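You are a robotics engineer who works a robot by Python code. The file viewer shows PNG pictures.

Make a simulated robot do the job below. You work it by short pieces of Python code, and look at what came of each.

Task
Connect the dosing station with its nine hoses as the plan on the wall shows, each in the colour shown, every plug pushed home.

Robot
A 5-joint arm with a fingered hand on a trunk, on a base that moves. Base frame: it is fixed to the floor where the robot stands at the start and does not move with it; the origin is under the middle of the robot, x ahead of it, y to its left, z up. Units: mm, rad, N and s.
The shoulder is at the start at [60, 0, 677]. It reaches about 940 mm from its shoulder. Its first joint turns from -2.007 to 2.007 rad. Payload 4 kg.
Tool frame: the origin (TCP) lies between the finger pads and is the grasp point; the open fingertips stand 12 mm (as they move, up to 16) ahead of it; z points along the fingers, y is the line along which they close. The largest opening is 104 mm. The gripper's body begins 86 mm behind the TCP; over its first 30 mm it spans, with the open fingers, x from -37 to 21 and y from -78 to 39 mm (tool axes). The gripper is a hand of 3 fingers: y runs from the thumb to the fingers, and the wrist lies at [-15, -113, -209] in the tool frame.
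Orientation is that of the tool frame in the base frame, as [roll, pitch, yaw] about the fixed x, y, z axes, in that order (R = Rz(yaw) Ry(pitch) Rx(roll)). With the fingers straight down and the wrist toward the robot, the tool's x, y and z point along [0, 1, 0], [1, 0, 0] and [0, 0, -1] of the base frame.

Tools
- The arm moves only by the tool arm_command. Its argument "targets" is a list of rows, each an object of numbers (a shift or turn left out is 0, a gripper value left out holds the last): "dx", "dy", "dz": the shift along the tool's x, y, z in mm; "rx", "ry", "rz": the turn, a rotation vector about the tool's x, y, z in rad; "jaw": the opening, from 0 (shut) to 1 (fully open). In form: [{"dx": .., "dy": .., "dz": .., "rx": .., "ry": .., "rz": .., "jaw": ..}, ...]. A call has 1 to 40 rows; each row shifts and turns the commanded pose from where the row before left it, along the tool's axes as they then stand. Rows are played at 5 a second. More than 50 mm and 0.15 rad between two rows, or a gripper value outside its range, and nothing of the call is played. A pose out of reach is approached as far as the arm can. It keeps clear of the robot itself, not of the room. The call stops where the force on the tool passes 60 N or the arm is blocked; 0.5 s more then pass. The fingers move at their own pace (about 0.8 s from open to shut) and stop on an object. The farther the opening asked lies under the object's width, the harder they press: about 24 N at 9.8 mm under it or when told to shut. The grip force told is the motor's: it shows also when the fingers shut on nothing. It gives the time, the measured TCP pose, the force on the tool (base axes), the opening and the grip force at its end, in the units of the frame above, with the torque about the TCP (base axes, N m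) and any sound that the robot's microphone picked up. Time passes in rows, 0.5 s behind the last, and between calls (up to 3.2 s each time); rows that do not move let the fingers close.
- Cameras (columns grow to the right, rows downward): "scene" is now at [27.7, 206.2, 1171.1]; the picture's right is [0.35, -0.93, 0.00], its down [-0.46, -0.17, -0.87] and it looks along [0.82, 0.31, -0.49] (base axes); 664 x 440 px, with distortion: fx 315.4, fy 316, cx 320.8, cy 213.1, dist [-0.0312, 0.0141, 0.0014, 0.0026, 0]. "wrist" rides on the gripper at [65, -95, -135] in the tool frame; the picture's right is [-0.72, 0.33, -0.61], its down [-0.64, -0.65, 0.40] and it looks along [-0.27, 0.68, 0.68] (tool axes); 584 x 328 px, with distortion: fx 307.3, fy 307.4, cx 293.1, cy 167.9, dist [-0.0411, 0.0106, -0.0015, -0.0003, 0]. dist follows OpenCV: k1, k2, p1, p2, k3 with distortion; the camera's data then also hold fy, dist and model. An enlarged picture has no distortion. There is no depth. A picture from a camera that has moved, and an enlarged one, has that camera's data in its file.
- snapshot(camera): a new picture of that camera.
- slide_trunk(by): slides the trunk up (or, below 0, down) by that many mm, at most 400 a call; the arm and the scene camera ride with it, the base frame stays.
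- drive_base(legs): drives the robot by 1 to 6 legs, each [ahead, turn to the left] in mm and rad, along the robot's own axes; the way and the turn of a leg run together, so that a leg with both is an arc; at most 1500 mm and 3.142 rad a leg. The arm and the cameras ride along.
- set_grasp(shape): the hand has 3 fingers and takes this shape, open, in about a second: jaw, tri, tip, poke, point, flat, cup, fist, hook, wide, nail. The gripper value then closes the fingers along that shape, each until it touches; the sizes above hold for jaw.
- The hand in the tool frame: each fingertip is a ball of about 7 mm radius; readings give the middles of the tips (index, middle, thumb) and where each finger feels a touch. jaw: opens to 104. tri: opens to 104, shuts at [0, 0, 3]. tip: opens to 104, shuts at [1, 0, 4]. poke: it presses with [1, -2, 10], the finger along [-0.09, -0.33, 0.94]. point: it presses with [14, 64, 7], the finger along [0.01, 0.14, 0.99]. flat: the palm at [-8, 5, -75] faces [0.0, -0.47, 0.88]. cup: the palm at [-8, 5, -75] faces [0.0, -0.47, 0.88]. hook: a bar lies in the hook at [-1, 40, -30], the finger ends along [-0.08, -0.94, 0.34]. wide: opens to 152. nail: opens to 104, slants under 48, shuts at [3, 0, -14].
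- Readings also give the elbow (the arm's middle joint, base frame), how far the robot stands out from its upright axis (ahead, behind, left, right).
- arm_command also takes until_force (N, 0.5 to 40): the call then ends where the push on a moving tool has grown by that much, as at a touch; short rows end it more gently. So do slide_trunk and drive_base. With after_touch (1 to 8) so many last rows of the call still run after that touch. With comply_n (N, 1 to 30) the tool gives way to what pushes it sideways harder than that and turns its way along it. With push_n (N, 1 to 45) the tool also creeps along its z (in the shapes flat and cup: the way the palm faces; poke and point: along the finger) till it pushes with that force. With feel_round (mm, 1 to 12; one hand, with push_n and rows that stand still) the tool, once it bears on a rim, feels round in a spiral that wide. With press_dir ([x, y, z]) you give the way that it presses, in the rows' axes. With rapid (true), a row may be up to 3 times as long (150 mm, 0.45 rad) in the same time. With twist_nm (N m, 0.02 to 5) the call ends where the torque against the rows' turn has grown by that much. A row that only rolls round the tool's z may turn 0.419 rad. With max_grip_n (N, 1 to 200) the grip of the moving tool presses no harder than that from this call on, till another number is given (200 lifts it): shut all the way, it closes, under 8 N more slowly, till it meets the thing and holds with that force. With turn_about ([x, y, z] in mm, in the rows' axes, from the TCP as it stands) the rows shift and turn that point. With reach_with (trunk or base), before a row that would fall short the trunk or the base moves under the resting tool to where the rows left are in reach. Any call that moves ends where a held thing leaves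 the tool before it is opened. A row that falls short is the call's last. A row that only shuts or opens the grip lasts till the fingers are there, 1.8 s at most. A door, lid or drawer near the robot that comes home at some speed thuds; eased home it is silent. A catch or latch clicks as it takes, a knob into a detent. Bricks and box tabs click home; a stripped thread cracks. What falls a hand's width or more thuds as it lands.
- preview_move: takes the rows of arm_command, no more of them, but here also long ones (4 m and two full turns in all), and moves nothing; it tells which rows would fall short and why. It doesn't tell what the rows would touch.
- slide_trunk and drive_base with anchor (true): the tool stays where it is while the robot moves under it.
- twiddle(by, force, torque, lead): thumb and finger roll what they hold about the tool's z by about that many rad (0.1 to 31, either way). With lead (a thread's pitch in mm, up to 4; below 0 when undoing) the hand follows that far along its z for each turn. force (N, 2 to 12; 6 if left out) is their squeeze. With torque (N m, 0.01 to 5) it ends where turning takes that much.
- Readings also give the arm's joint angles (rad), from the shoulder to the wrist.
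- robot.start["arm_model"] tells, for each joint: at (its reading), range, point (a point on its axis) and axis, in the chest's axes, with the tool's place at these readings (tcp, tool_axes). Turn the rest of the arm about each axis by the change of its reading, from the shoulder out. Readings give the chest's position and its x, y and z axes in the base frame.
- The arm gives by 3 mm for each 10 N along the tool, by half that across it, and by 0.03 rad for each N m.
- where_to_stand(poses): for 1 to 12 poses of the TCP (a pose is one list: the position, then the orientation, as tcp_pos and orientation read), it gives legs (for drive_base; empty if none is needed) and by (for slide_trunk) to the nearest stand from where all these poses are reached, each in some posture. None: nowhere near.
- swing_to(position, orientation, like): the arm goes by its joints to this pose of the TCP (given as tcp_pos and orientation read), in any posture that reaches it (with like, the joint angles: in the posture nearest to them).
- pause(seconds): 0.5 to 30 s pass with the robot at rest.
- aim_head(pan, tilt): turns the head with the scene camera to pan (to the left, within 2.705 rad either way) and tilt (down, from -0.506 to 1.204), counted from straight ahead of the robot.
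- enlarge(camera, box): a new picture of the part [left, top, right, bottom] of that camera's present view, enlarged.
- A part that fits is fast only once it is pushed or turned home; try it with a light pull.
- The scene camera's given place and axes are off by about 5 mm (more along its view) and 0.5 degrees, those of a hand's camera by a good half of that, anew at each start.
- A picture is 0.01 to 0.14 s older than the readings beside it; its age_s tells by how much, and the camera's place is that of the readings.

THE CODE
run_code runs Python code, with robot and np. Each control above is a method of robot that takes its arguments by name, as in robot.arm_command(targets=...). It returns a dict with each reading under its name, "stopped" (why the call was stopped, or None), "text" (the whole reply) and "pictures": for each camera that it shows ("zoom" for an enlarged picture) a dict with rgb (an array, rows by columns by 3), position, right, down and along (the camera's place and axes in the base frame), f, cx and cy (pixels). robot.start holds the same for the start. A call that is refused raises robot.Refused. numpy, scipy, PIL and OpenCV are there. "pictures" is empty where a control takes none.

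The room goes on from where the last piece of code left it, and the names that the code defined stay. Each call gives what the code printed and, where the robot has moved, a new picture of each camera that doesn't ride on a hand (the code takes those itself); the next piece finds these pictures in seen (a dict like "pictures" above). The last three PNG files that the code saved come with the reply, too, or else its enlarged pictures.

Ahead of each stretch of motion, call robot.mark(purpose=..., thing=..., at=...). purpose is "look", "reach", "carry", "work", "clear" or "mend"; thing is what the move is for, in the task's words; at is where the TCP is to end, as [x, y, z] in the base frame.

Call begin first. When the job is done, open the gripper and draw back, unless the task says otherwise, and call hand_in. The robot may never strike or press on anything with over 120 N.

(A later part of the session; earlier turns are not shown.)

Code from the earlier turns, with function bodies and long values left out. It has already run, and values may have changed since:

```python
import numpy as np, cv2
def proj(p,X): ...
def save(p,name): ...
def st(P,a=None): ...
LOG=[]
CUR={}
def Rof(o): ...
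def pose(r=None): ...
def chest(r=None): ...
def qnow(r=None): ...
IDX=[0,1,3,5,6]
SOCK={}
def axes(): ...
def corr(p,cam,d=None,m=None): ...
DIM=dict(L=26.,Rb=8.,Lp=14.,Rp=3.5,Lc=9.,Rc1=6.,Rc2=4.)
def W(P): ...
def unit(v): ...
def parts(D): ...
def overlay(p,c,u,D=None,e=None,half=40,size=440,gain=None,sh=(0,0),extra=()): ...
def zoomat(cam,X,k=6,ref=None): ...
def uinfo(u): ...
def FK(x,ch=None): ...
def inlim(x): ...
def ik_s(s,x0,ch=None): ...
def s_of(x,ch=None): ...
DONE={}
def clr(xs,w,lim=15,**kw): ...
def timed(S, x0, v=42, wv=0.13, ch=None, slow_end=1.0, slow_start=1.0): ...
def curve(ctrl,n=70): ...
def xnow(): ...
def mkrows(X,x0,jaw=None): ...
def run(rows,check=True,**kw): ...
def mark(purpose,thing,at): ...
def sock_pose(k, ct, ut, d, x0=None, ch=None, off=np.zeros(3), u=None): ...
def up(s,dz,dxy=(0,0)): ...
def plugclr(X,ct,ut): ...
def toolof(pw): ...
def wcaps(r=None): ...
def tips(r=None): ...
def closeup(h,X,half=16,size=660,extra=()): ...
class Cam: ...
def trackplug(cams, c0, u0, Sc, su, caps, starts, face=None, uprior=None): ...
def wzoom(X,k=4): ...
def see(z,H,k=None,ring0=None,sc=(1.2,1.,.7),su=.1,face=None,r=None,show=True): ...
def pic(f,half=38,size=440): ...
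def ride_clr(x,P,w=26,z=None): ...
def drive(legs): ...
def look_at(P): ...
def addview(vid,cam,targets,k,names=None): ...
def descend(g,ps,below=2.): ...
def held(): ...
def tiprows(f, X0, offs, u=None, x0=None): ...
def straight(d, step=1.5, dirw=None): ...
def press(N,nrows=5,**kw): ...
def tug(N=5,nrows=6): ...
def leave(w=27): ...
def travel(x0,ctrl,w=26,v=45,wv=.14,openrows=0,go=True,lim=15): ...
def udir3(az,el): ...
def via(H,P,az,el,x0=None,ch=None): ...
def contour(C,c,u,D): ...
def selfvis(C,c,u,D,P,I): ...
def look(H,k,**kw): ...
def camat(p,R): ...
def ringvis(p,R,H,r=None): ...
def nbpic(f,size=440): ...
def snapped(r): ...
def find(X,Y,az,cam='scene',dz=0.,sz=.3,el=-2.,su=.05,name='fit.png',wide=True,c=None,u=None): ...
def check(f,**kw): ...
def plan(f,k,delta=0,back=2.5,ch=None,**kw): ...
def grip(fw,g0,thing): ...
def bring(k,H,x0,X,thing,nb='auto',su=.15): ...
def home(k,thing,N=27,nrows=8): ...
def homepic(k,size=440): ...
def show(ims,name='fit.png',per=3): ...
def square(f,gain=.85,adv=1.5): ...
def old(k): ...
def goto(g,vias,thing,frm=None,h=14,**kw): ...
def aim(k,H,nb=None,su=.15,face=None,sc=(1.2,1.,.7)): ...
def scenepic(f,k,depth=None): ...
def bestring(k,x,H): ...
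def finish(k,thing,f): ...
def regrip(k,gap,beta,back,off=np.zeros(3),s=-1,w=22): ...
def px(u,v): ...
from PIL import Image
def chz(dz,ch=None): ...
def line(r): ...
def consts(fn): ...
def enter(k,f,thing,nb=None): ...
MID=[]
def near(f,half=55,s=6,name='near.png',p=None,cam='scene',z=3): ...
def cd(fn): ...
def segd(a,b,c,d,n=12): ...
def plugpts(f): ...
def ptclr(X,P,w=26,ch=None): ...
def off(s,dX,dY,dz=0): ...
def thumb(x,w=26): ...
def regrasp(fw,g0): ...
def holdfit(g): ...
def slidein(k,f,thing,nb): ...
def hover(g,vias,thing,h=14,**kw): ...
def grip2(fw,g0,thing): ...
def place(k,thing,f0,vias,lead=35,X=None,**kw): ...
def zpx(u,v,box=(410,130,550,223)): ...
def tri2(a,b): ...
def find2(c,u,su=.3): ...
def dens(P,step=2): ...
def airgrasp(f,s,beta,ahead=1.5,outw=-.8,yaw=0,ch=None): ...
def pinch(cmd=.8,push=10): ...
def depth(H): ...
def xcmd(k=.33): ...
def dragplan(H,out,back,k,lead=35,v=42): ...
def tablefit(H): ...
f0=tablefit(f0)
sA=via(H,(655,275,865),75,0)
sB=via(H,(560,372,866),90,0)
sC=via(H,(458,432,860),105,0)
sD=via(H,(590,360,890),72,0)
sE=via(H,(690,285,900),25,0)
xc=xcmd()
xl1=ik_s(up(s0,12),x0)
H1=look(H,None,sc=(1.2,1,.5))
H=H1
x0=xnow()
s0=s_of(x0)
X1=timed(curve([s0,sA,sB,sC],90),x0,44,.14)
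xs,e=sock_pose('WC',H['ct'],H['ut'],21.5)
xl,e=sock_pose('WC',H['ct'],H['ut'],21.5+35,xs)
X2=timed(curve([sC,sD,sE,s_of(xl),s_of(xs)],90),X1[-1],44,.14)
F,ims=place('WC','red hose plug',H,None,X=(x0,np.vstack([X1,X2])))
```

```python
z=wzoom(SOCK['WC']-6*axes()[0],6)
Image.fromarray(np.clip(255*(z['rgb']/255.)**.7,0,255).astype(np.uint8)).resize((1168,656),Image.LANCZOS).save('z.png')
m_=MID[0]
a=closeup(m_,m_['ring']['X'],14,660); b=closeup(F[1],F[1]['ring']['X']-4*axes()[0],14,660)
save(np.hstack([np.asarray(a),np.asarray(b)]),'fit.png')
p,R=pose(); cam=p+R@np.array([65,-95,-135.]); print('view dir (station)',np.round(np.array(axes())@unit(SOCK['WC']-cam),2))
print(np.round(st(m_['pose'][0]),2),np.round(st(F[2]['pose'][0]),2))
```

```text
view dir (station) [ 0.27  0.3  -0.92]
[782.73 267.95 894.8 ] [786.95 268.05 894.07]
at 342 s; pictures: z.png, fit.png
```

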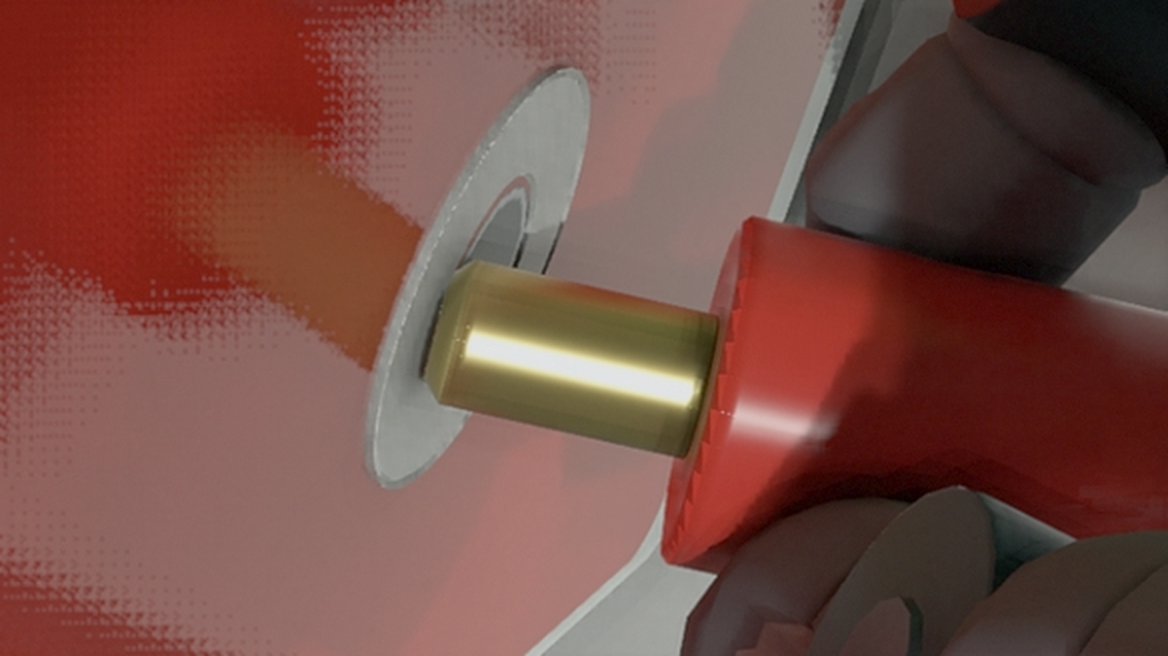

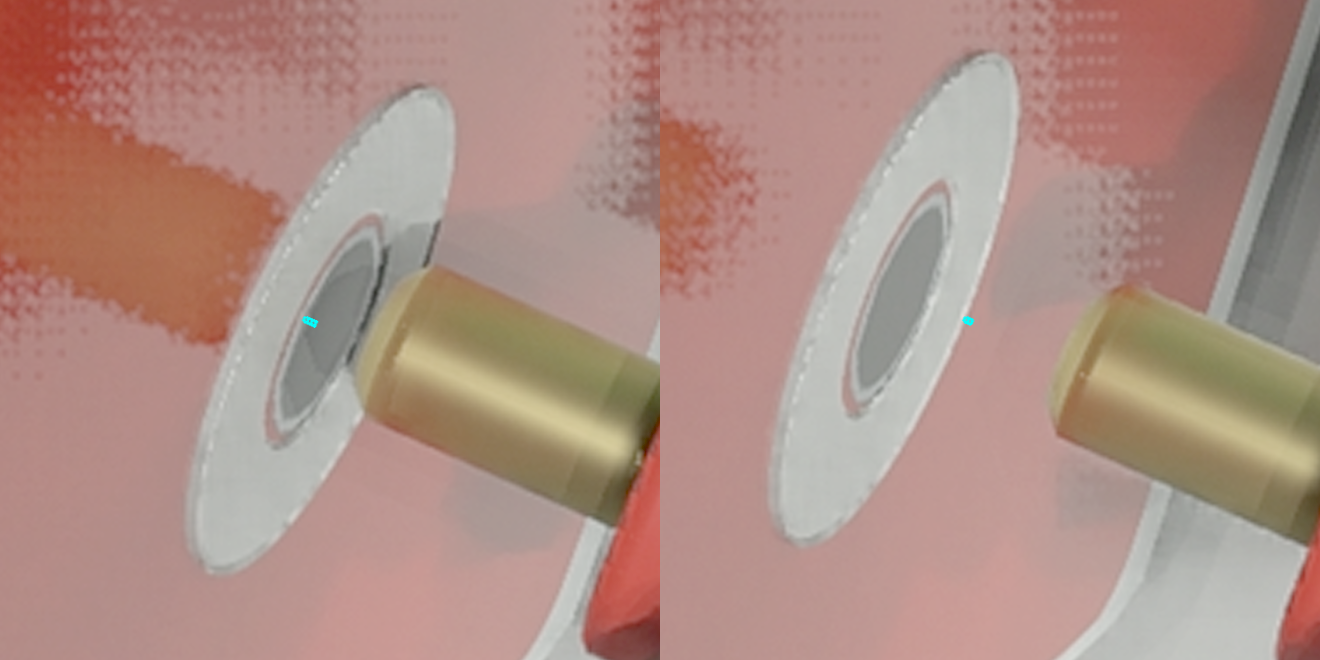

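```python
def axisat(r,k):
    t=r['touch']; R=Rof(r['orientation']); p=np.array(r['tcp_pos']); m=(np.array(t[0])+np.array(t[2]))/2
    q=np.array(r['joint angles'] if 'joint angles' in r else qnow(r)); pk,Rk=FK(q[IDX],chest(r))
    return st(p+R@m)-st(SOCK[k]), st(pk+Rk@m)-st(SOCK[k])
for k,(a,b) in dict(GLASS=(118,129),SINKS=(187,191),KITCHEN=(237,244),WC=(258,259)).items():
    for r in LOG:
        if a<r['t']<b and r.get('touch'): 
            u,v=axisat(r,k); print(k,r['t'],u.round(1),v.round(1),np.round(np.array(axes())@np.array(r['force']),1))
for r in LOG[-3:]:
    u,v=axisat(r,'WC'); print('WC',r['t'],u.round(1),v.round(1),np.round(np.array(axes())@np.array(r['force']),1))
for k in ('WC','KITCHEN','SINKS','GLASS'): print(k,st(SOCK[k]).round(2))
```

```text
GLASS 118.8 [-34.6  -1.6  -1.6] [-34.7  -2.1  -2.3] [0.4 0.6 0.5]
GLASS 121.3 [-19.6   0.6  -0.3] [-19.8   0.5  -1.5] [ 2.5 -0.6  1.3]
GLASS 123.8 [-18.6  -0.5  -0.9] [-18.4  -1.4  -1.7] [-7.4  0.1  1.6]
GLASS 125.1 [-14.4  -0.2  -0.4] [-15.4  -1.3  -2.3] [-18.3  -1.    0.8]
GLASS 127.0 [-9.5 -0.7 -2.3] [-9.8 -0.1 -2.8] [-20.4  -2.8   4.1]
GLASS 128.3 [-10.6   0.4  -0.5] [-11.1  -2.3  -0.8] [ 7.7 -1.8  3. ]
SINKS 187.3 [-34.   -0.5   1.1] [-34.1   0.2  -1.4] [ 0.3 -0.7  0.6]
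SINKS 189.9 [-21.6  -3.4  -1.5] [-22.8  -1.5  -2.2] [-1.8 -0.9  0.1]
SINKS 190.7 [-20.6  -3.1   0.1] [-20.6  -2.   -1.4] [-3.  -2.8 -2.3]
KITCHEN 237.4 [-35.7   0.7  -1.1] [-34.8   0.   -2.3] [0.3 0.6 1. ]
KITCHEN 240.1 [-21.5   0.4  -1.8] [-20.8  -1.2  -2.1] [ 0.3  0.7 -0.3]
KITCHEN 241.8 [-10.6  -1.   -0.2] [-11.2   0.3  -0.4] [-16.7  -1.5   0.5]
KITCHEN 243.4 [-13.2  -0.1  -0. ] [-12.6   0.2   0.2] [5.  1.6 1.3]
WC 258.3 [-34.8  -0.6  -2.2] [-35.2  -0.2   0.4] [ 0.4 -0.3 -0.3]
WC 338.5 [-31.7   1.3   1.7] [-32.3   1.6   1. ] [ 0.3  1.  -0.2]
WC 339.7 [-25.    0.2  -0.6] [-26.2  -0.7  -1.3] [0.2 0.4 0.5]
WC 341.6 [-21.8  -0.4  -1.9] [-21.8  -0.6  -2.1] [-3.  -1.6 -1.2]
WC [812.53 270.29 895.79]
KITCHEN [812.55 190.28 895.77]
SINKS [812.54 110.31 895.74]
GLASS [812.59  30.26 895.77]
at 342 s; pictures: none, as the robot has not moved
```

```python
mark('mend','red hose plug',pose()[0]-5*axes()[0])
run(straight(-6.3,2.2),check=False); tips()
f=aim('WC',F[2],'WC',sc=(1.5,1.2,.6)); depth(f)
show([pic(f),scenepic(f,'WC')])
```

```text
t 342.7 stop None tcp [385.8, 732.0, 895.2] st [782.7 268.3 895.2] ori [-2.179, -0.391, 0.332] F [0.1, -0.2, -0.6] M [0.04, 0.0, -0.02] w 12.1 gf 10.9 q [-0.518  0.25   1.806  0.585  2.218] chest [50.2, 179.5, 898.7]
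  > touch: [[0.5, 6.7, 4.7], -, [3.7, -8.9, 3.6]]
   tips [1.4, 11.7, 3.6] [3.3, -14.2, 2.8] mid [-8.0, -2.4, -58.5]
in hand [ 0.5  -0.7   3.11] beta 30.7 yaw 6.7 az -3.9 el -1.9 inl [69] 0.97 | ring [-0.1  0.  -1.5] 70/87 | tip-ring [-3.7 -0.9 -1.8]
   m [1.4 0.5] axis-tp -0.3 gf 10.9
at 343 s; pictures: scene, fit.png
```

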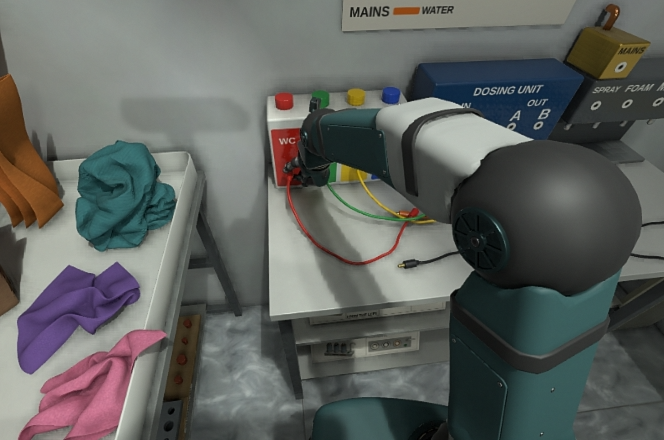

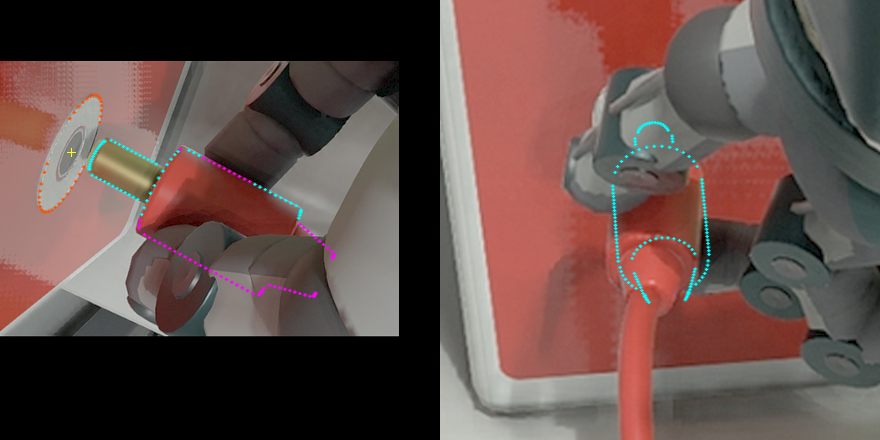

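```python
cd(trackplug); cd(see)
zs_=zoomat('scene',f['c'],6); C_=Cam(corr(zs_,'scene')); caps=wcaps(CUR,*f['pose'])
fs=trackplug([C_],f['c'],f['u'],np.eye(3)/2.,.3,caps,[(f['c']+W(d),f['u']) for d in ((0,0,0),(0,1,-1),(0,1.5,0),(0,0,-1.5))])
print(st(fs['c']-f['c']).round(2),uinfo(fs['u']),uinfo(f['u']),fs['inl'],fs['frac'])
save(np.hstack([overlay(C_.p,fs['c'],fs['u'],DIM,fs['E'][0],half=25,size=660),overlay(C_.p,f['c'],f['u'],DIM,None,half=25,size=660)]),'fit.png')
```

```text
trackplug: make_cell make_cell make_cell make_cell make_cell make_cell make_cell make_cell build_list0 =>vis; uprior pop_jump_if_ u0 jump_forward uprior =>uprior; caps face build_tuple2 <code object visib at 0x7f5c9165da70, file "<string>", line 43> make_functio set_function =>visib; cams get_iter cam swap build_list0 swap get_iter for_iter =>cam; visib cam c0 u0 C3 list_append jump_backwar end_for swap =>cam; =>vis; Sc c0 cams su uprior vis build_tuple6 <code object step at 0x55ef415626f0, file "<string>", line 48> make_functio set_function =>step; build_list0 =>cand; starts get_iter for_iter unpack_seque =>c, u; (2.2, 1.3, 0.8) get_iter for_iter =>rng; step c, u rng C3 unpack_seque =>c, u; =>inl; =>E; jump_backwar end_for cand .append inl c, u build_tuple3 C1 sum <code object <genexpr> at 0x7f5c915e3990, file "<string>", line 62> make_functio E get_iter C0 C1 0.85 sum <code object <genexpr> at 0x7f5c915e3660, file "<string>", line 62> make_functio vis get_iter C0 C1 * bool(>) pop_jump_if_ jump_backwar jump_forward end_for max cand <code object <lambda> at 0x7f5c9145a330, file "<string>", line 63> make_functio ('key',) C2 unpack_seque =>inl; =>c, u; cams get_iter cam swap build_list0 swap get_iter for_iter =>cam; visib cam, c u C3 list_append jump_backwar end_for swap =>cam; =>vis; (1, 0.7, 0.5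, 0.5) get_iter for_iter =>rng; step c, u rng C3 unpack_seque =>c, u; =>inl; =>E; jump_backwar end_for E get_iter e swap build_list0 swap get_iter for_iter =>e; int e 'ok' [] .sum C0 C1 list_append jump_backwar end_for =>n_; =>e; dict c, u DIM E np .zeros len cams C1 2 build_tuple2 C1 n_ sum n_ C1 max 1 sum <code object <genexpr> at 0x7f5c915e3aa0, file "<string>", line 66> make_functio vis get_iter C0 C1 C2 / cams get_iter cam swap build_list0 swap get_iter for_iter =>cam; cam .p list_append jump_backwar end_for swap =>cam; ('c', 'u', 'D', 'E', 'sh', 'inl', 'frac', 'pics') C8 return_value swap swap =>cam; reraise swap swap =>cam; reraise swap swap =>e; reraise swap swap =>cam; reraise 

see: toolof z C1 unpack_seque =>p, R; Cam corr z 'wrist' C2 C1 =>cam; wcaps r copy pop_jump_if_ CUR p, R C3 =>caps; p R, H 'ct' [] @ + =>c; R H 'ut' [] @ =>u; unit R None None build_slice2 1 build_tuple2 [] R None None build_slice2 1 build_tuple2 [] u @ u * - C1 =>y; np .cross u, y C2 =>d; np .array u, y d build_list3 C1 np .array sc C1 None None build_slice2 None build_tuple2 [] / =>Sc; unit np .cross u, cam .C c - C2 C1 =>b; np .cross u b C2 =>b2; ((0, 0, 0, 0), (0, 0, 0.09, 0), (0, 0, -0.09, 0), (0, 2, 0, 0), (0, -2, 0, 0), (1.5, 0, 0, 0), (-1.5, 0, 0, 0), (0, 0, 0.18, 0.1), (0, 0, -0.18, 0.1), (0, 0, 0.18, -0.1), (0, 0, -0.18, -0.1)) get_iter dc da a a2 swap build_list0 swap get_iter for_iter unpack_seque =>dc; =>da; =>a; =>a2; c dc b * + da u * + unit u a b * + a2 b2 * + C1 build_tuple2 list_append jump_backwar end_for =>starts; =>a; =>da; =>dc; =>a2; trackplug cam build_list1 c, u Sc su, caps starts face C8 =>f; f .update p, R build_tuple2 R .T f 'c' [] p - @ R .T f 'u' [] @ cam, z ('pose', 'ct', 'ut', 'cam', 'raw') C5 'in hand %s beta %.1f yaw %.1f %s inl %s %.2f' f 'ct' [] .round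 2 C1 np .degrees np .arctan2 f 'ut' [] 2 [] abs f 'ut' [] 0 [] C1 C2 C1 np .degrees np .arcsin f 'ut' [] 1 [] C1 C1 uinfo f 'u' [] C1 f 'inl' [] f 'frac' [] build_tuple6 % =>s; k pop_jump_if_ f 'c' [] 11.8 f 'u' [] * + f 'c' [] 22 f 'u' [] * + 4.3 build_tuple3 f 'c' [] 5 f 'u' [] * - f 'c' [] 6 f 'u' [] * + 10.5 build_tuple3 build_list2 =>pc; trackring cam, ring0 pop_jump_if_ SOCK k [] jump_forward ring0 caps pc + C3 copy f 'ring' =>; =>rg; st f 'c' [] 25.2 f 'u' [] * + rg 'X' [] - C1 f 'err' =>; s ' | ring %s %d/%d | tip-ring %s' st rg 'X' [] SOCK k [] - C1 .round 1 C1 rg 'n' [] rg 'of' [] f 'err' [] .round 1 C1 build_tuple4 % += =>s; show pop_jump_if_ print s C1 f return_value swap swap =>a2; =>a; =>da; =>dc; reraise 

[ 1.03 -0.14  1.1 ] az -6.9 el 4.5 az -3.9 el -1.9 [67] 0.8701298701298701
at 343 s; pictures: fit.png
```

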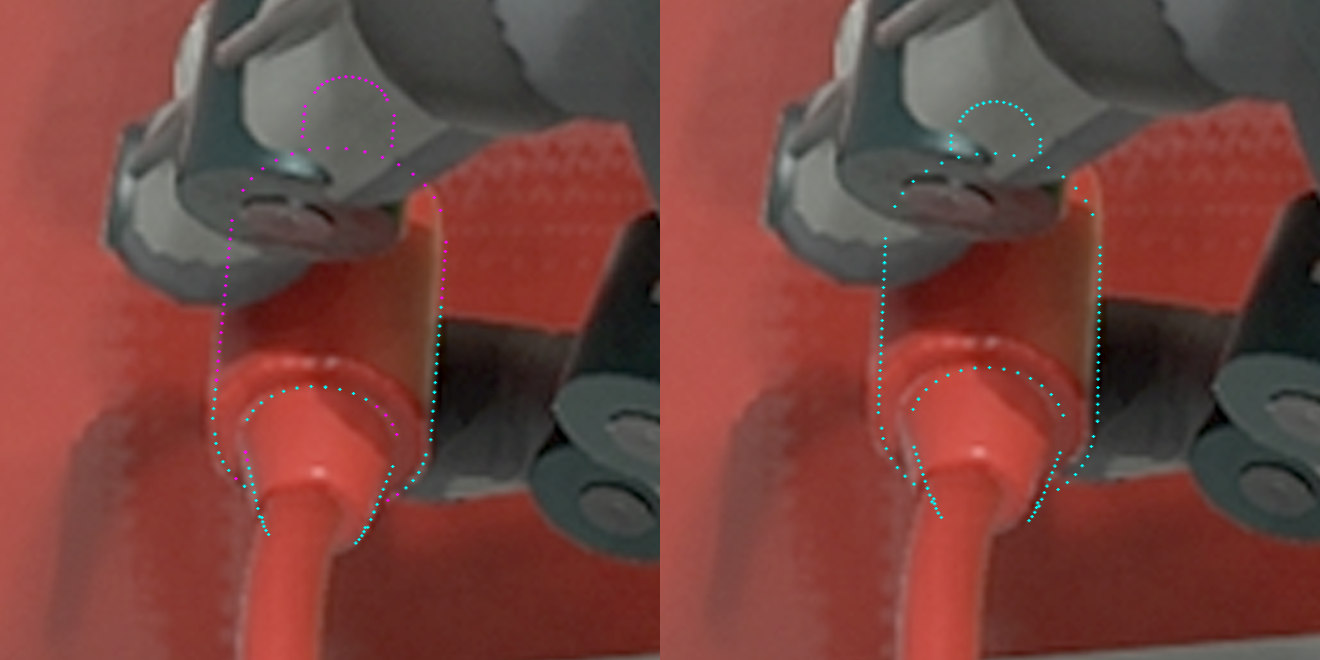

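```python
z=wzoom(f['c']+8*f['u'],6); Cw=Cam(corr(z,'wrist')); pw_,Rw_=toolof(z)
v=unit(f['c']-Cw.C); b2=unit(v-(v@f['u'])*f['u'])
ims=[]
for d in (0,7):
    u=unit(f['u']-np.tan(np.radians(d))*b2)
    ff=trackplug([Cw],f['c'],u,np.array([f['u'],np.cross(f['u'],b2),b2])/np.array([[1.5],[1.5],[.3]]),.004,wcaps(CUR,pw_,Rw_),[(f['c'],u)])
    print(d,uinfo(ff['u']),ff['inl'],round(ff['frac'],2),st(ff['c']-f['c']).round(2))
    ims.append(overlay(Cw.p,ff['c'],ff['u'],DIM,None,half=27,size=900)[150:750])
save(np.vstack(ims),'fit.png')
print(np.round(np.array(axes())@unit(f['c']-C_.C),3), DIM)
cd(parts); cd(contour)
```

```text
0 az -4.0 el -1.9 [66] 0.97 [0.   0.03 0.  ]
7 az -6.3 el 4.6 [62] 0.82 [0.24 0.   0.04]
[ 0.766  0.003 -0.642] {'L': 23.56986606073439, 'Rb': 8.176144747111486, 'Lp': 13.39280181874031, 'Rp': 3.4436219269300836, 'Lc': 8.25, 'Rc1': 5.8, 'Rc2': 3.96}
parts: D 'L' [] 2 / =>h; 'body' h unary_negati h, D 'Rb' [] D 'Rb' [] build_tuple5 'pin' h, h D 'Lp' [] + D 'Rp' [] D 'Rp' [] build_tuple5 'cone' h unary_negati D 'Lc' [] - h unary_negati D 'Rc2' [] D 'Rc1' [] build_tuple5 build_list3 return_value 

contour: make_cell make_cell make_cell make_cell make_cell make_cell C, c - =>v; v u @ =>vs; v vs, u * - =>e1; np .linalg .norm e1 C1 =>d; e1 d / =>e1; np .cross u, e1 C2 =>e2; build_list0 =>S; build_list0 =>Rr; build_list0 =>TH; build_list0 =>K; build_list0 =>I; build_list0 =>SG; I K Rr S SG TH build_tuple6 <code object add at 0x55ef3988cc60, file "<string>", line 5> make_functio set_function =>add; enumerate parts D C1 C1 get_iter for_iter unpack_seque =>i; unpack_seque =>nm, s0; =>s1, r0; =>r1; build_list0 (22, 14, 9) list_extend i [] =>n; build_list0 (1.2, 1.2, 0.7) list_extend i [] =>mg; s0 mg + np .linspace 0 1 n C3 s1, s0 - 2 mg * - * + =>s; r1, r0 - s1,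 s0 - / =>k; r0 k s s0 - * + =>r; np .arccos np .clip r k vs s - * + d / -1 1 C3 C1 =>th; (1, -1) get_iter for_iter =>sg; add s r sg th * 1 i k C6 jump_backwar end_for jump_backwar end_for D 'L' [] 2 / =>h; np .linspace -1.25 1.25 15 C3 =>th; np .linspace -1.5 1.5 25 C3 =>th2; add h 0.25 - D 'Rb' [] 0.25 - th vs h bool(>) pop_jump_if_ np .pi jump_forward 0 + 0 3 1 C6 add h unary_negati 0.25 + D 'Rb' [] 0.25 - th2 vs h unary_negati bool(<) pop_jump_if_ np .pi jump_forward 0 + 0 4 -1 C6 add h D 'Lp' [] + 0.5 - D 'Rp' [] 0.5 - th vs h bool(>) pop_jump_if_ np .pi jump_forward 0 + 0 5 1 C6 np .array build_list0 (1.0, 1.12, 1.24, 1.36, 1.48) list_extend C1 =>t3; add h unary_negati D 'Lc' [] - 0.15 + D 'Rc2' [] 0.1 - np .r_ t3 t3 unary_negati build_tuple2 [] vs h unary_negati bool(<) pop_jump_if_ np .pi jump_forward 0 + 0 7 -1 C6 add h unary_negati D 'Rc1' [] np .linspace -1.3 1.3 15 C3 0 vs -0.35 d * bool(<) pop_jump_if_ 8 jump_forward 6 1 C6 map np .concatenate S Rr TH K I SG build_tuple6 C2 unpack_seque =>S; =>Rr; =>TH; =>K; =>I; =>SG; np .cos TH C1 None None build_slice2 None build_tuple2 [] e1 * np .sin TH C1 None None build_slice2 None build_tuple2 [] e2 * + =>rad; np .sin TH C1 None None build_slice2 None build_tuple2 [] unary_negati e1 * np .cos TH C1 None None build_slice2 None build_tuple2 [] e2 * + =>tan; K 1 == None None build_slice2 None build_tuple2 [] =>side; c S None None build_slice2 None build_tuple2 [] u * + Rr None None build_slice2 None build_tuple2 [] rad * + np .where side u SG None None build_slice2 None build_tuple2 [] rad * + tan C3 np .where side rad SG None None build_slice2 None build_tuple2 [] u * C3 I build_tuple4 return_value
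at 343 s; pictures: fit.png
```

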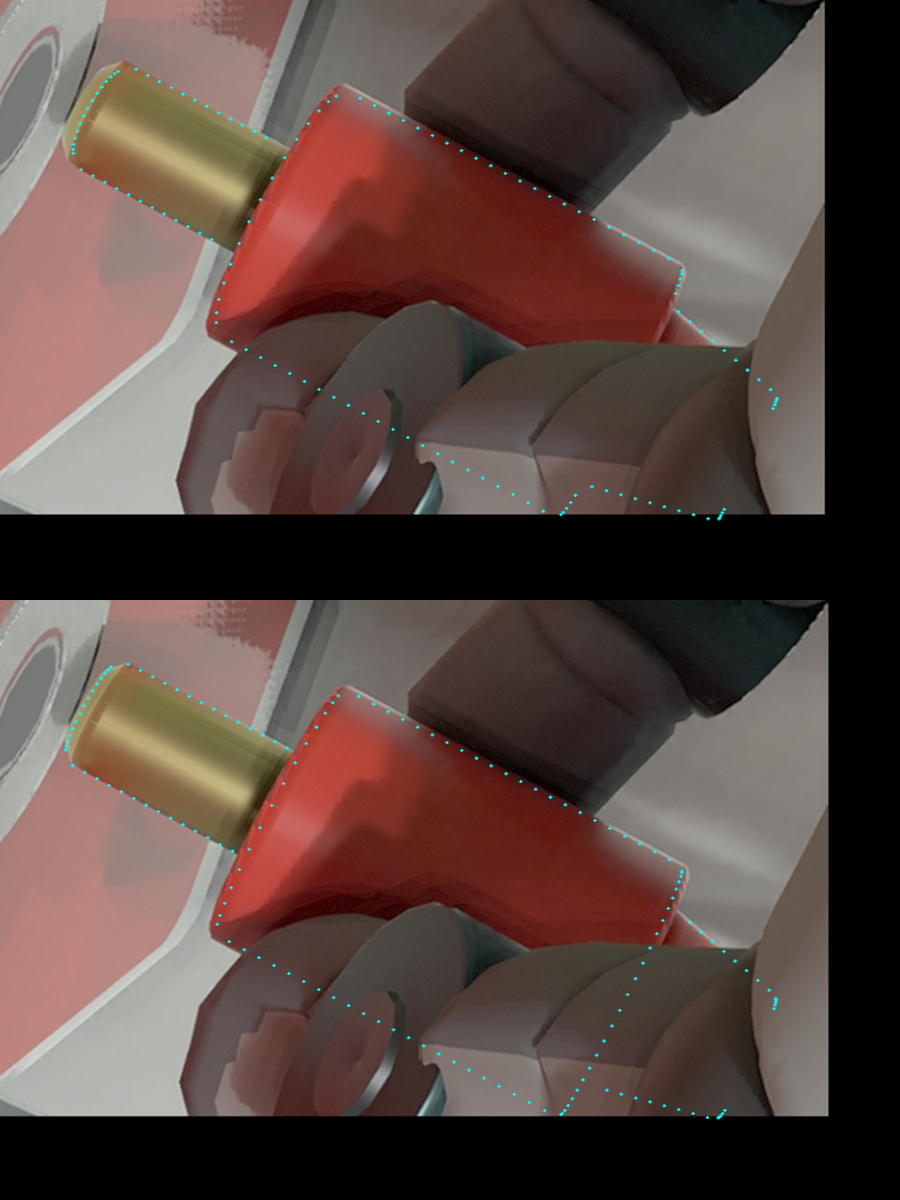

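```python
from scipy.ndimage import map_coordinates
def strip(p,c,u,s=(-16,30),half=11,k=24):
    C=p['position']; v=unit(c-C); b=unit(np.cross(u,v)); a=unit(u-(u@v)*v)
    S,B=np.meshgrid(np.arange(s[0],s[1],1/k),np.arange(-half,half,1/k))
    P=c+S[...,None]*a+B[...,None]*b
    uv=np.asarray(proj(p,P.reshape(-1,3))).reshape(*S.shape,-1)
    im=np.stack([map_coordinates(p['rgb'][...,j].astype(float),[uv[...,1],uv[...,0]],order=3) for j in range(3)],-1)
    im=np.ascontiguousarray(np.clip(255*(np.clip(im,0,255)/255)**.8,0,255).astype(np.uint8))
    for x in range(s[0],s[1],1): cv2.line(im,(int((x-s[0])*k),0),(int((x-s[0])*k),14 if x%5==0 else 6),(255,255,0),1)
    return im
rows_=[strip(f0['pics'][0],f0['c'],f0['u'],half=9.5),strip(m_['pics'][0],m_['c'],m_['u'],half=9.5),strip(Cw.p,f['c'],f['u'],half=9.5)]
save(np.vstack(rows_),'fit.png')
for q,p_ in ((f0,f0['pics'][0]),(m_,m_['pics'][0]),(f,Cw.p)): print(round(float(unit(q['c']-p_['position'])@q['u']),3),round(np.linalg.norm(q['c']-p_['position']),1))
```

```text
0.094 179.7
0.085 180.2
0.134 180.3
at 343 s; pictures: fit.png
```

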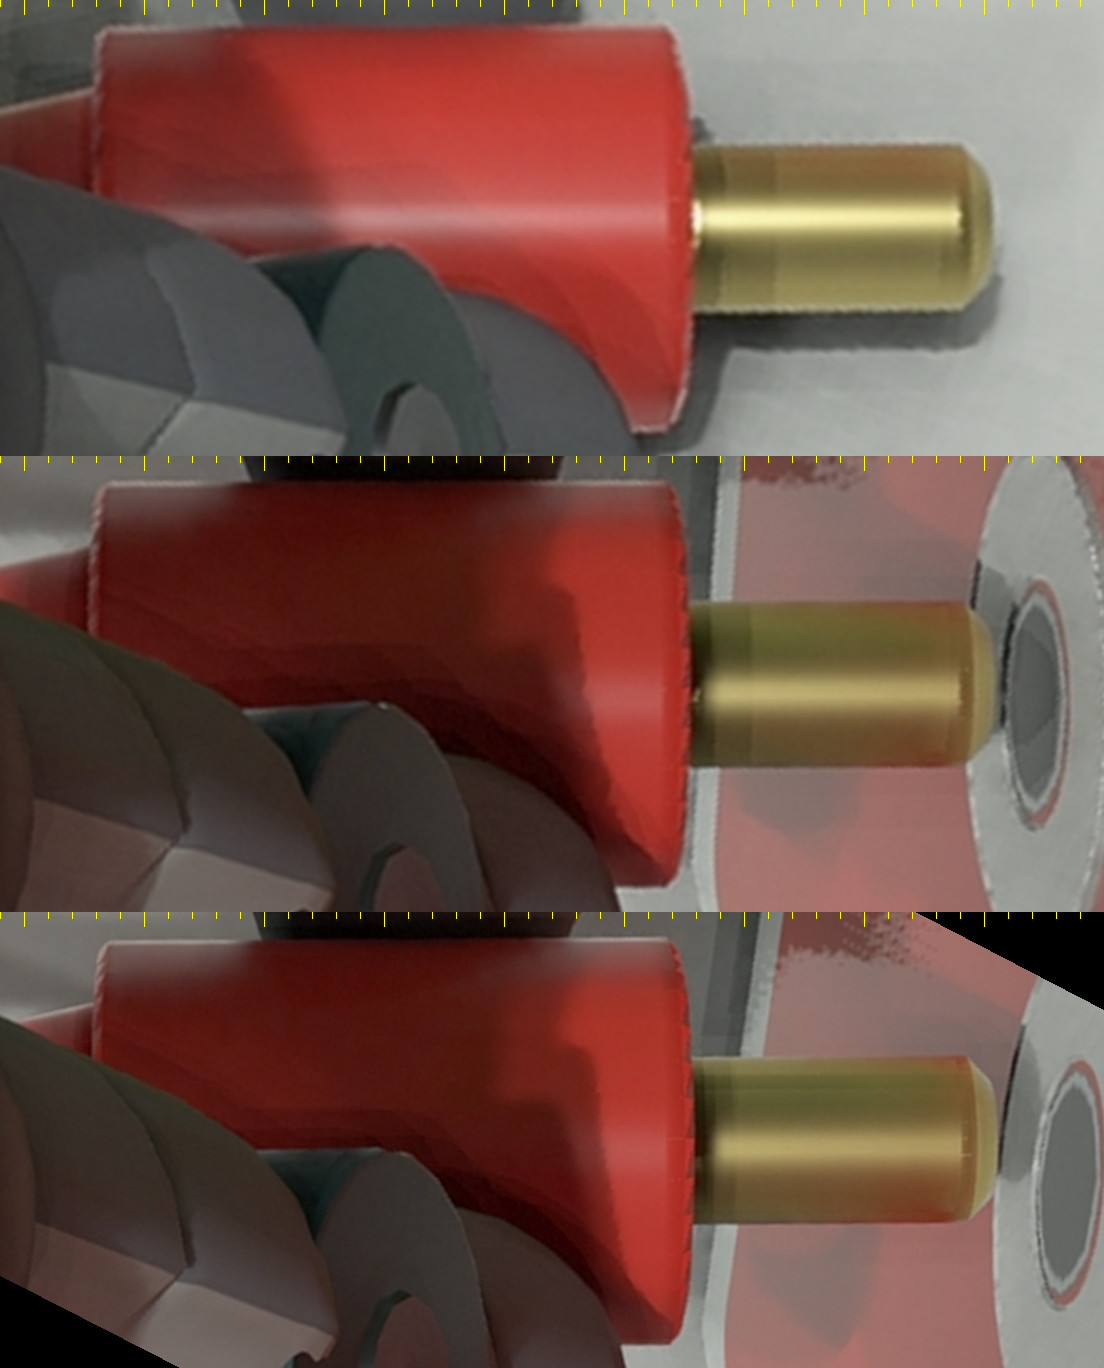

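```python
def Vmodel(cs,D=180.):
    sn=np.sqrt(1-cs*cs); a=lambda s,r:(s*sn+r*cs)*D/(D+s*cs-r*sn)
    return max(a(25.38,2.5),a(25.38,-2.5))-max(a(11.78,8.1),a(11.4,8.45))
def pinvis(p,c,u):
    C=p['position']; v=unit(c-C); b=unit(np.cross(u,v)); a=unit(u-(u@v)*v); s=np.arange(9,29,.04)
    S,B=np.meshgrid(s,np.linspace(-1.1,1.1,15)); P=c+S[...,None]*a+B[...,None]*b
    uv=np.asarray(proj(p,P.reshape(-1,3))).reshape(*S.shape,-1)
    lab=cv2.cvtColor(p['rgb'].astype(np.float32)/255,cv2.COLOR_RGB2Lab)
    pr=np.stack([map_coordinates(lab[...,j],[uv[...,1],uv[...,0]],order=1).mean(0) for j in range(3)],-1)
    cs=float(v@u); sn=np.sqrt(1-cs*cs); D=np.linalg.norm(c-C); r0=(11.78*sn+8.1*cs)*D/(D+11.78*cs-8.1*sn); t0=r0+Vmodel(cs,D)
    def step(s0,sig,w=.35,rng=1.0):
        n=int(w/.04); d=np.array([np.linalg.norm(np.atleast_1d(sig[i+1:i+1+n].mean(0)-sig[i-n:i].mean(0))) if n<=i<len(s)-n-1 else 0 for i in range(len(s))])
        d[abs(s-s0)>rng]=0; i=d.argmax(); m=(d>.8*d[i])&(abs(s-s[i])<.3); return float((s[m]*d[m]).sum()/d[m].sum()),d[i]
    hue=pr[:,1:]/(pr[:,:1]+25)
    rim,q1=step(r0,hue); tip,q2=step(t0,hue[:,1])
    return rim,tip,cs,D,q1,q2
def tiltfix(f,gain=.85,quiet=False):
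    p=f['pics'][0]; rim,tip,cs,D,q1,q2=pinvis(p,f['c'],f['u'])
    g_=np.linspace(-.15,.4,111); c2=float(np.interp(-(tip-rim),[-Vmodel(x,D) for x in g_],g_))
    if not quiet: print('   pin %.2f (q %.2f %.2f) cos fit %.3f by pin %.3f'%(tip-rim,q1,q2,cs,c2))
    return c2,cs,q1,q2
for q in (f0,H1,F[1],m_,f,dict(pics=[Cw.p],c=f['c'],u=f['u'])): tiltfix(q)
```

```text
pin 12.46 (q 0.58 0.20) cos fit 0.094 by pin 0.100
   pin 12.56 (q 0.66 0.23) cos fit 0.085 by pin 0.091
   pin 12.52 (q 0.53 0.14) cos fit 0.124 by pin 0.095
   pin 12.56 (q 0.54 0.20) cos fit 0.085 by pin 0.091
   pin 12.56 (q 0.50 0.17) cos fit 0.134 by pin 0.091
   pin 12.62 (q 0.58 0.21) cos fit 0.134 by pin 0.085
at 343 s; pictures: none, as the robot has not moved
```

```python
def aim2(k,H,nb):
    f=aim(k,H,nb,sc=(1.2,1,.5))
    if H['ut'][0]>0:
        c2,cs,q1,q2=tiltfix(f); c2-=.005
        if q1>.12 and q2>.06 and abs(c2-cs)<.09:
            v=unit(f['c']-f['pics'][0]['position']); a=unit(f['u']-(f['u']@v)*v); f['u']=a*np.sqrt(1-c2*c2)+c2*v
            f['ut']=f['pose'][1].T@f['u']; f['err']=st(f['c']+25.2*f['u']-f['ring']['X']); print('   ->',uinfo(f['u']),'tip-ring',f['err'].round(1))
    return f
def servo(k,f,nb,offs=(-3.0,-2.0,-1.4,-1.2),tol=.42):
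    n=axes()[0]
    for i,o in enumerate(offs):
        ang_=np.degrees(np.arccos(f['u']@n))
        if abs(f['err'][1])<tol and abs(f['err'][2])<tol+.1 and f['err'][0]>-4.3 and ang_<3.5: break
        u=unit(n*.85+f['u']*.15) if ang_>2.5 else f['u']
        o=max(o,min(f['err'][0]+.3,-1.2))
        os_=(o,) if o-f['err'][0]<3.5 else ((o+f['err'][0])/2,o)
        r=run(tiprows(f,f['ring']['X'],os_,u=u),check=False,until_force=3)
        f=aim2(k,f,nb); MID.append(f)
        if not held() or f['frac']<.65 or r['stopped']: break
    return f
del MID[:]
mark('work','red hose plug',SOCK['WC']-14*axes()[0])
f=aim2('WC',f,'WC'); f=servo('WC',f,'WC'); depth(f)
save(np.vstack([strip(q['pics'][0],q['c'],q['u'],s=(-14,34),half=12,k=20) for q in MID[-2:]]),'fit.png')
```

```text
in hand [ 0.5  -0.72  3.13] beta 30.6 yaw 6.8 az -4.0 el -1.9 inl [66] 0.97 | ring [-0.1  0.1 -1.6] 72/88 | tip-ring [-3.7 -1.  -1.8]
   pin 12.60 (q 0.52 0.17) cos fit 0.134 by pin 0.086
   -> az -5.0 el 0.9 tip-ring [-3.8 -1.4 -0.5]
t 343.4 stop None tcp [384.6, 731.0, 894.6] st [781.2 268.4 894.6] ori [-2.237, -0.391, 0.43] F [0.7, 1.0, -0.7] M [-0.02, -0.02, 0.05] w 12.2 gf 10.5 q [-0.511  0.267  1.766  0.642  2.126] chest [50.2, 179.6, 898.7]
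  > touch: [[0.7, 7.3, 3.8], -, [3.2, -8.8, 3.7]]
in hand [-0.01 -0.83  2.92] beta 30.4 yaw 5.2 az 1.3 el -1.6 inl [68] 0.96 | ring [ 1.8  1.4 -1.1] 70/90 | tip-ring [-3.8  1.  -1.7]
   pin 12.70 (q 0.56 0.18) cos fit 0.114 by pin 0.076
   -> az 0.6 el 0.7 tip-ring [-3.8  0.7 -0.6]
t 344.5 stop None tcp [387.8, 732.8, 895.5] st [784.7 267.5 895.5] ori [-2.239, -0.393, 0.431] F [-0.4, -0.7, -1.0] M [0.01, 0.01, 0.02] w 12.0 gf 10.3 q [-0.51   0.269  1.759  0.648  2.124] chest [50.1, 179.5, 898.7]
  > touch: [[0.8, 7.4, 3.9], -, [2.3, -8.7, 2.8]]
in hand [ 0.1  -0.98  2.86] beta 27.3 yaw 3.2 az 0.4 el 2.0 inl [71] 0.93 | ring [-0.5  1.  -0.4] 64/80 | tip-ring [-2.4 -0.5  2. ]
   pin 12.72 (q 0.55 0.21) cos fit 0.050 by pin 0.074
   -> az 0.7 el 1.0 tip-ring [-2.4 -0.3  1.5]
t 345.3 stop None tcp [389.6, 732.1, 894.8] st [785.6 265.8 894.8] ori [-2.239, -0.392, 0.432] F [0.2, 0.0, 0.1] M [-0.01, 0.01, 0.01] w 12.0 gf 11.1 q [-0.51   0.274  1.758  0.646  2.122] chest [50.2, 179.6, 898.7]
  > touch: [[1.3, 7.2, 3.7], -, [2.2, -8.8, 3.4]]
in hand [ 0.1  -1.04  2.74] beta 27.8 yaw 3.3 az 0.6 el 1.6 inl [71] 0.93 | ring [ 1.  -0.1 -0.5] 66/79 | tip-ring [-1.3 -0.3  0.4]
   pin 12.70 (q 0.57 0.22) cos fit 0.057 by pin 0.076
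   -> az 0.8 el 0.8 tip-ring [-1.3 -0.2  0.1]
   m [0.1 0.2] axis-tp -0.44 gf 11.1
at 345 s; pictures: scene, fit.png
```

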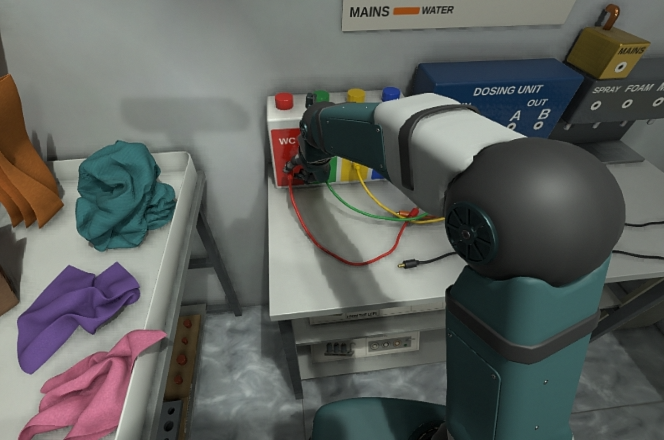

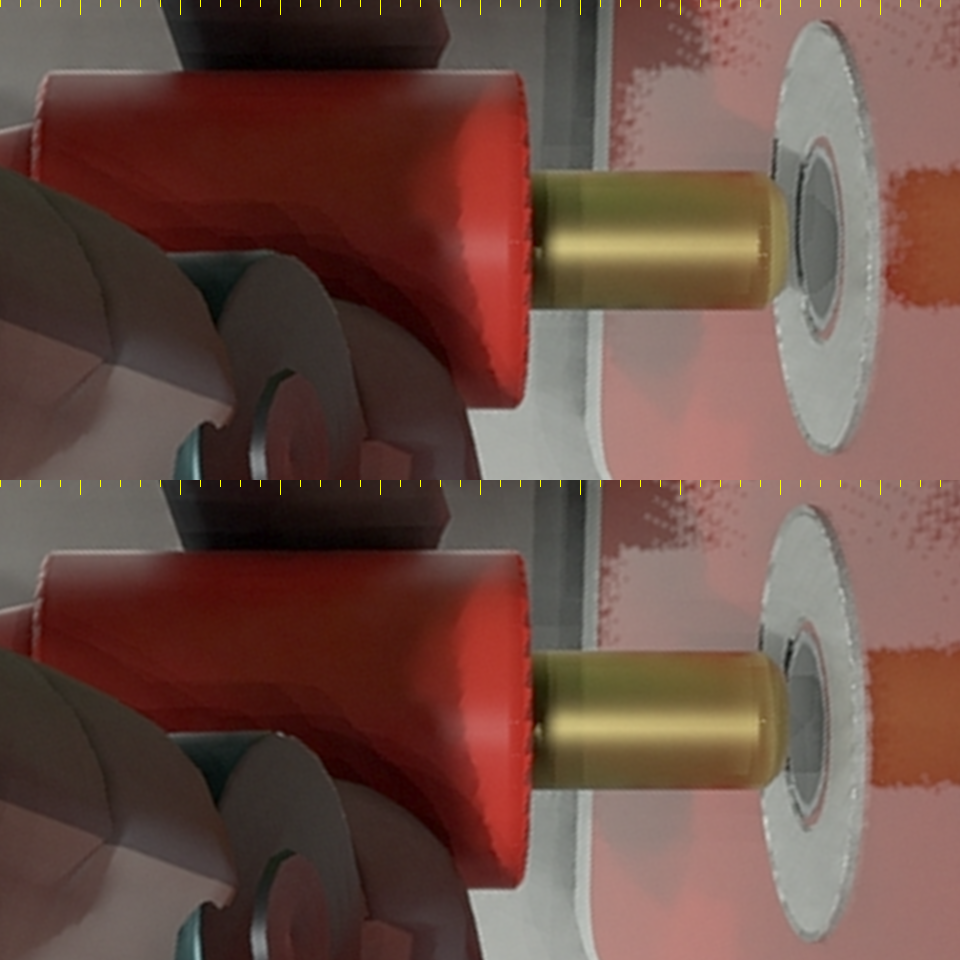

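```python
def enter(k,f,thing,nb=None):
    d0=f['err'][0]; offs=[o for o in (-1.5,-0.4,0.6,1.6,2.8,4.2,6,8,9.5) if o>d0+.3]
    run(tiprows(f,f['ring']['X'],offs,u=f['u']),check=False,until_force=3); tips()
    return aim(k,f,nb,face=f['ring']['X'],sc=(1.2,1,.5),su=.04)
fe=enter('WC',f,'red hose plug','WC')
save(strip(fe['pics'][0],fe['c'],fe['u'],s=(-14,34),half=12,k=20),'z.png')
if held() and fe['err'][0]>3 and fe['frac']>.7: show(finish('WC','red hose plug',fe))
print(list(DONE))
```

```text
t 347.4 stop stopped in row 7: the force on the tool changed by as much as was asked; the commanded pose now lies on the row's line, as far along as the tool got tcp [391.9, 736.7, 892.9] st [790.4 267.6 892.9] ori [-2.24, -0.393, 0.43] F [-0.6, -2.0, -1.5] M [-0.03, -0.01, -0.01] w 10.5 gf 15.9 q [-0.508  0.29   1.737  0.651  2.122] chest [50.1, 179.4, 898.7]
  > touch: [[1.9, 8.4, 4.3], -, [1.2, -9.4, 2.7]]
   tips [1.4, 11.7, 3.6] [1.3, -14.3, 3.1] mid [-8.6, -2.3, -59.3]
in hand [ 0.29 -0.49  2.64] beta 27.4 yaw 0.5 az 2.2 el 3.7 inl [51] 0.96 | ring [ 0.4 -0.4 -2. ] 47/78 | tip-ring [ 4.  -0.1  0.3]
t 349.3 stop None tcp [399.7, 742.6, 895.9] st [800.1 266.5 895.9] ori [-2.25, -0.392, 0.438] F [-11.7, -15.1, 1.8] M [-0.07, 0.13, -0.04] w 9.2 gf 24.0 q [-0.501  0.321  1.689  0.674  2.108] chest [50.6, 178.8, 898.0]
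  > mean force: [-6.52, -10.89, 1.38]
  > touch: [[0.8, 8.3, 3.4], -, [-5.4, -8.4, 1.9]]
   tips [0.3, 11.4, 3.7] [-4.6, -12.3, 2.3] mid [-8.6, -2.3, -59.3]
    []
t 350.3 stop None tcp [402.2, 744.7, 896.9] st [803.4 266.3 896.9] ori [-2.247, -0.392, 0.435] F [-12.4, -18.4, 2.9] M [-0.11, 0.17, -0.02] w 9.1 gf 23.5 q [-0.499  0.328  1.677  0.679  2.108] chest [50.5, 178.5, 898.0]
  > mean force: [-11.92, -17.54, 2.5]
  > touch: [[-0.2, 8.5, 3.8], -, [-6.7, -8.0, 2.3]]
   tips [0.3, 11.4, 3.7] [-6.5, -13.2, 2.2] mid [-8.6, -2.3, -59.3]
    []
NO SNAP
in hand [-2.38 -0.56  1.29] beta 27.6 yaw 0.3 az 2.8 el 3.6 inl [10] 0.59 | ring [ 1.2 -1.3  0.6] 33/61 | tip-ring [12.7  0.1 -0.1]
['GLASS', '4', 'SINKS', '3', 'KITCHEN', '2']
at 350 s; pictures: scene, z.png, fit.png
```

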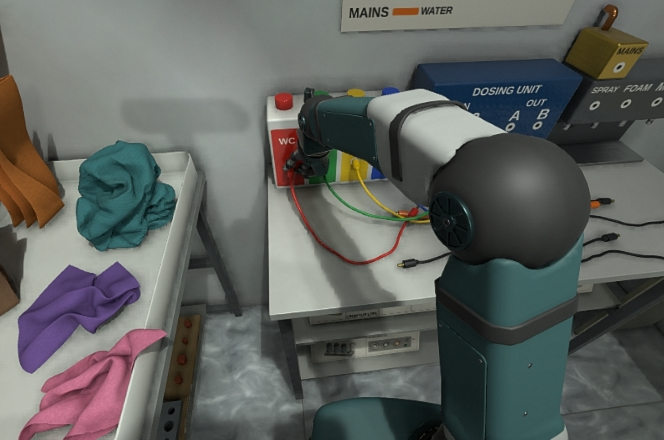

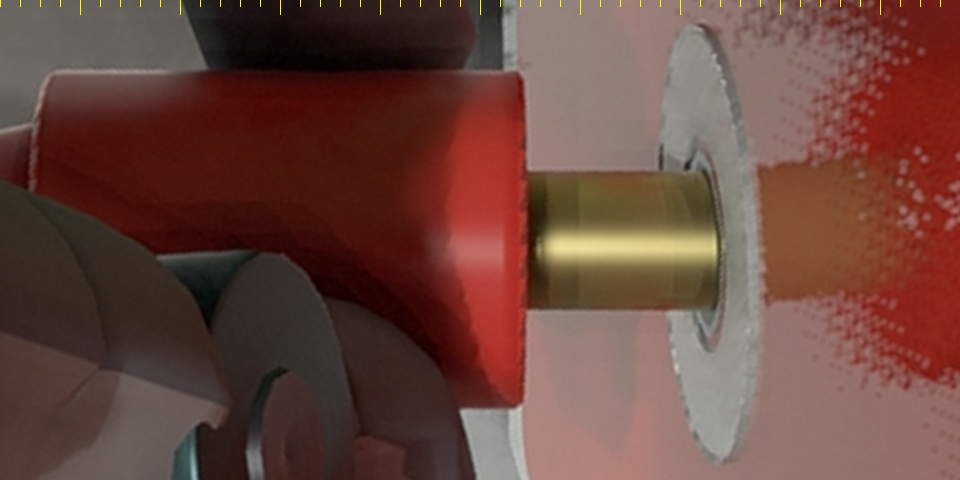

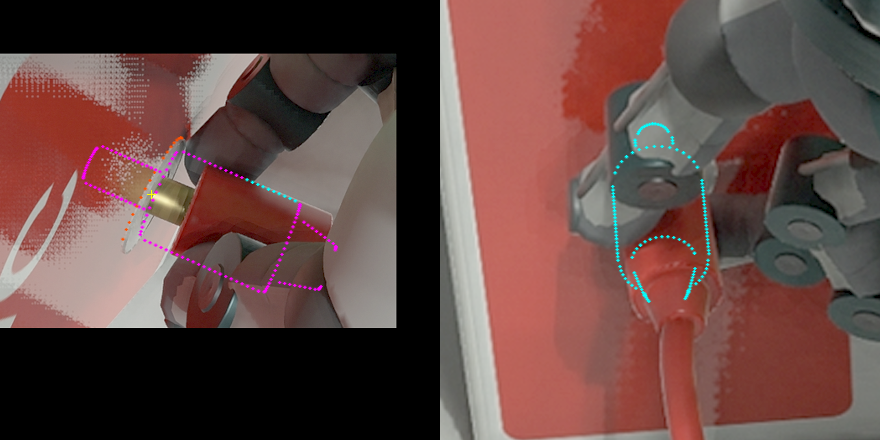

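```python
rows,H=regrip('WC',7.0,40,1.0,off=W([0,-.5,-.7]),s=1)
mark('mend','red hose plug',SOCK['WC']-20*axes()[0]); run(rows)
def inbore(k,H,nb=None,gap=7.):
    # fit a loose plug that sits part-way in socket k
    p,R=pose(); best=None; n=axes()[0]
    for gp in (gap-2,gap,gap+2):
        c=SOCK[k]-(11.8+gp)*n+W([0,0,-.7]); 
        import io,contextlib
        with contextlib.redirect_stdout(io.StringIO()) as so: f=aim(k,dict(ct=R.T@(c-p),ut=R.T@n),nb or (k if H['ut'][0]>0 else None),face=SOCK[k],sc=(2.5,1.2,1.0),su=.06)
        if best is None or f['inl'][0]>best[0]['inl'][0]: best=(f,so.getvalue())
    print(best[1],end=''); return best[0]
f=inbore('WC',H); print('want ct',H['ct'].round(1)); show([pic(f),scenepic(f,'WC')])
```

```text
[790.376 267.891 896.054] [-0.524  0.249  1.841  0.488  2.381] roll 55.0 {'bottles': (2.3, 'tip', 0), 'plug KITCHEN': (1.2, 'prox', 0)} home {'bottles': (-2.2, 'ttip', 0), 'plug KITCHEN': (5.7, 'prox', 0)}
t 353.6 stop None tcp [389.3, 737.1, 895.0] st [788.8 269.6 895. ] ori [-2.054, -0.381, 0.148] F [0.2, -0.5, -0.2] M [-0.02, 0.01, 0.05] w 21.8 gf 0.1 q [-0.527  0.239  1.861  0.469  2.386] chest [50.8, 179.2, 898.7]
in hand [5.14 1.03 3.95] beta 38.4 yaw -5.1 az 1.6 el 5.3 inl [79] 0.94 | ring [ 0.3  0.5 -0.6] 51/73 | tip-ring [ 6.9 -0.6  1.6]
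want ct [ 1.1 -0.3  3.6]
at 354 s; pictures: scene, fit.png
```

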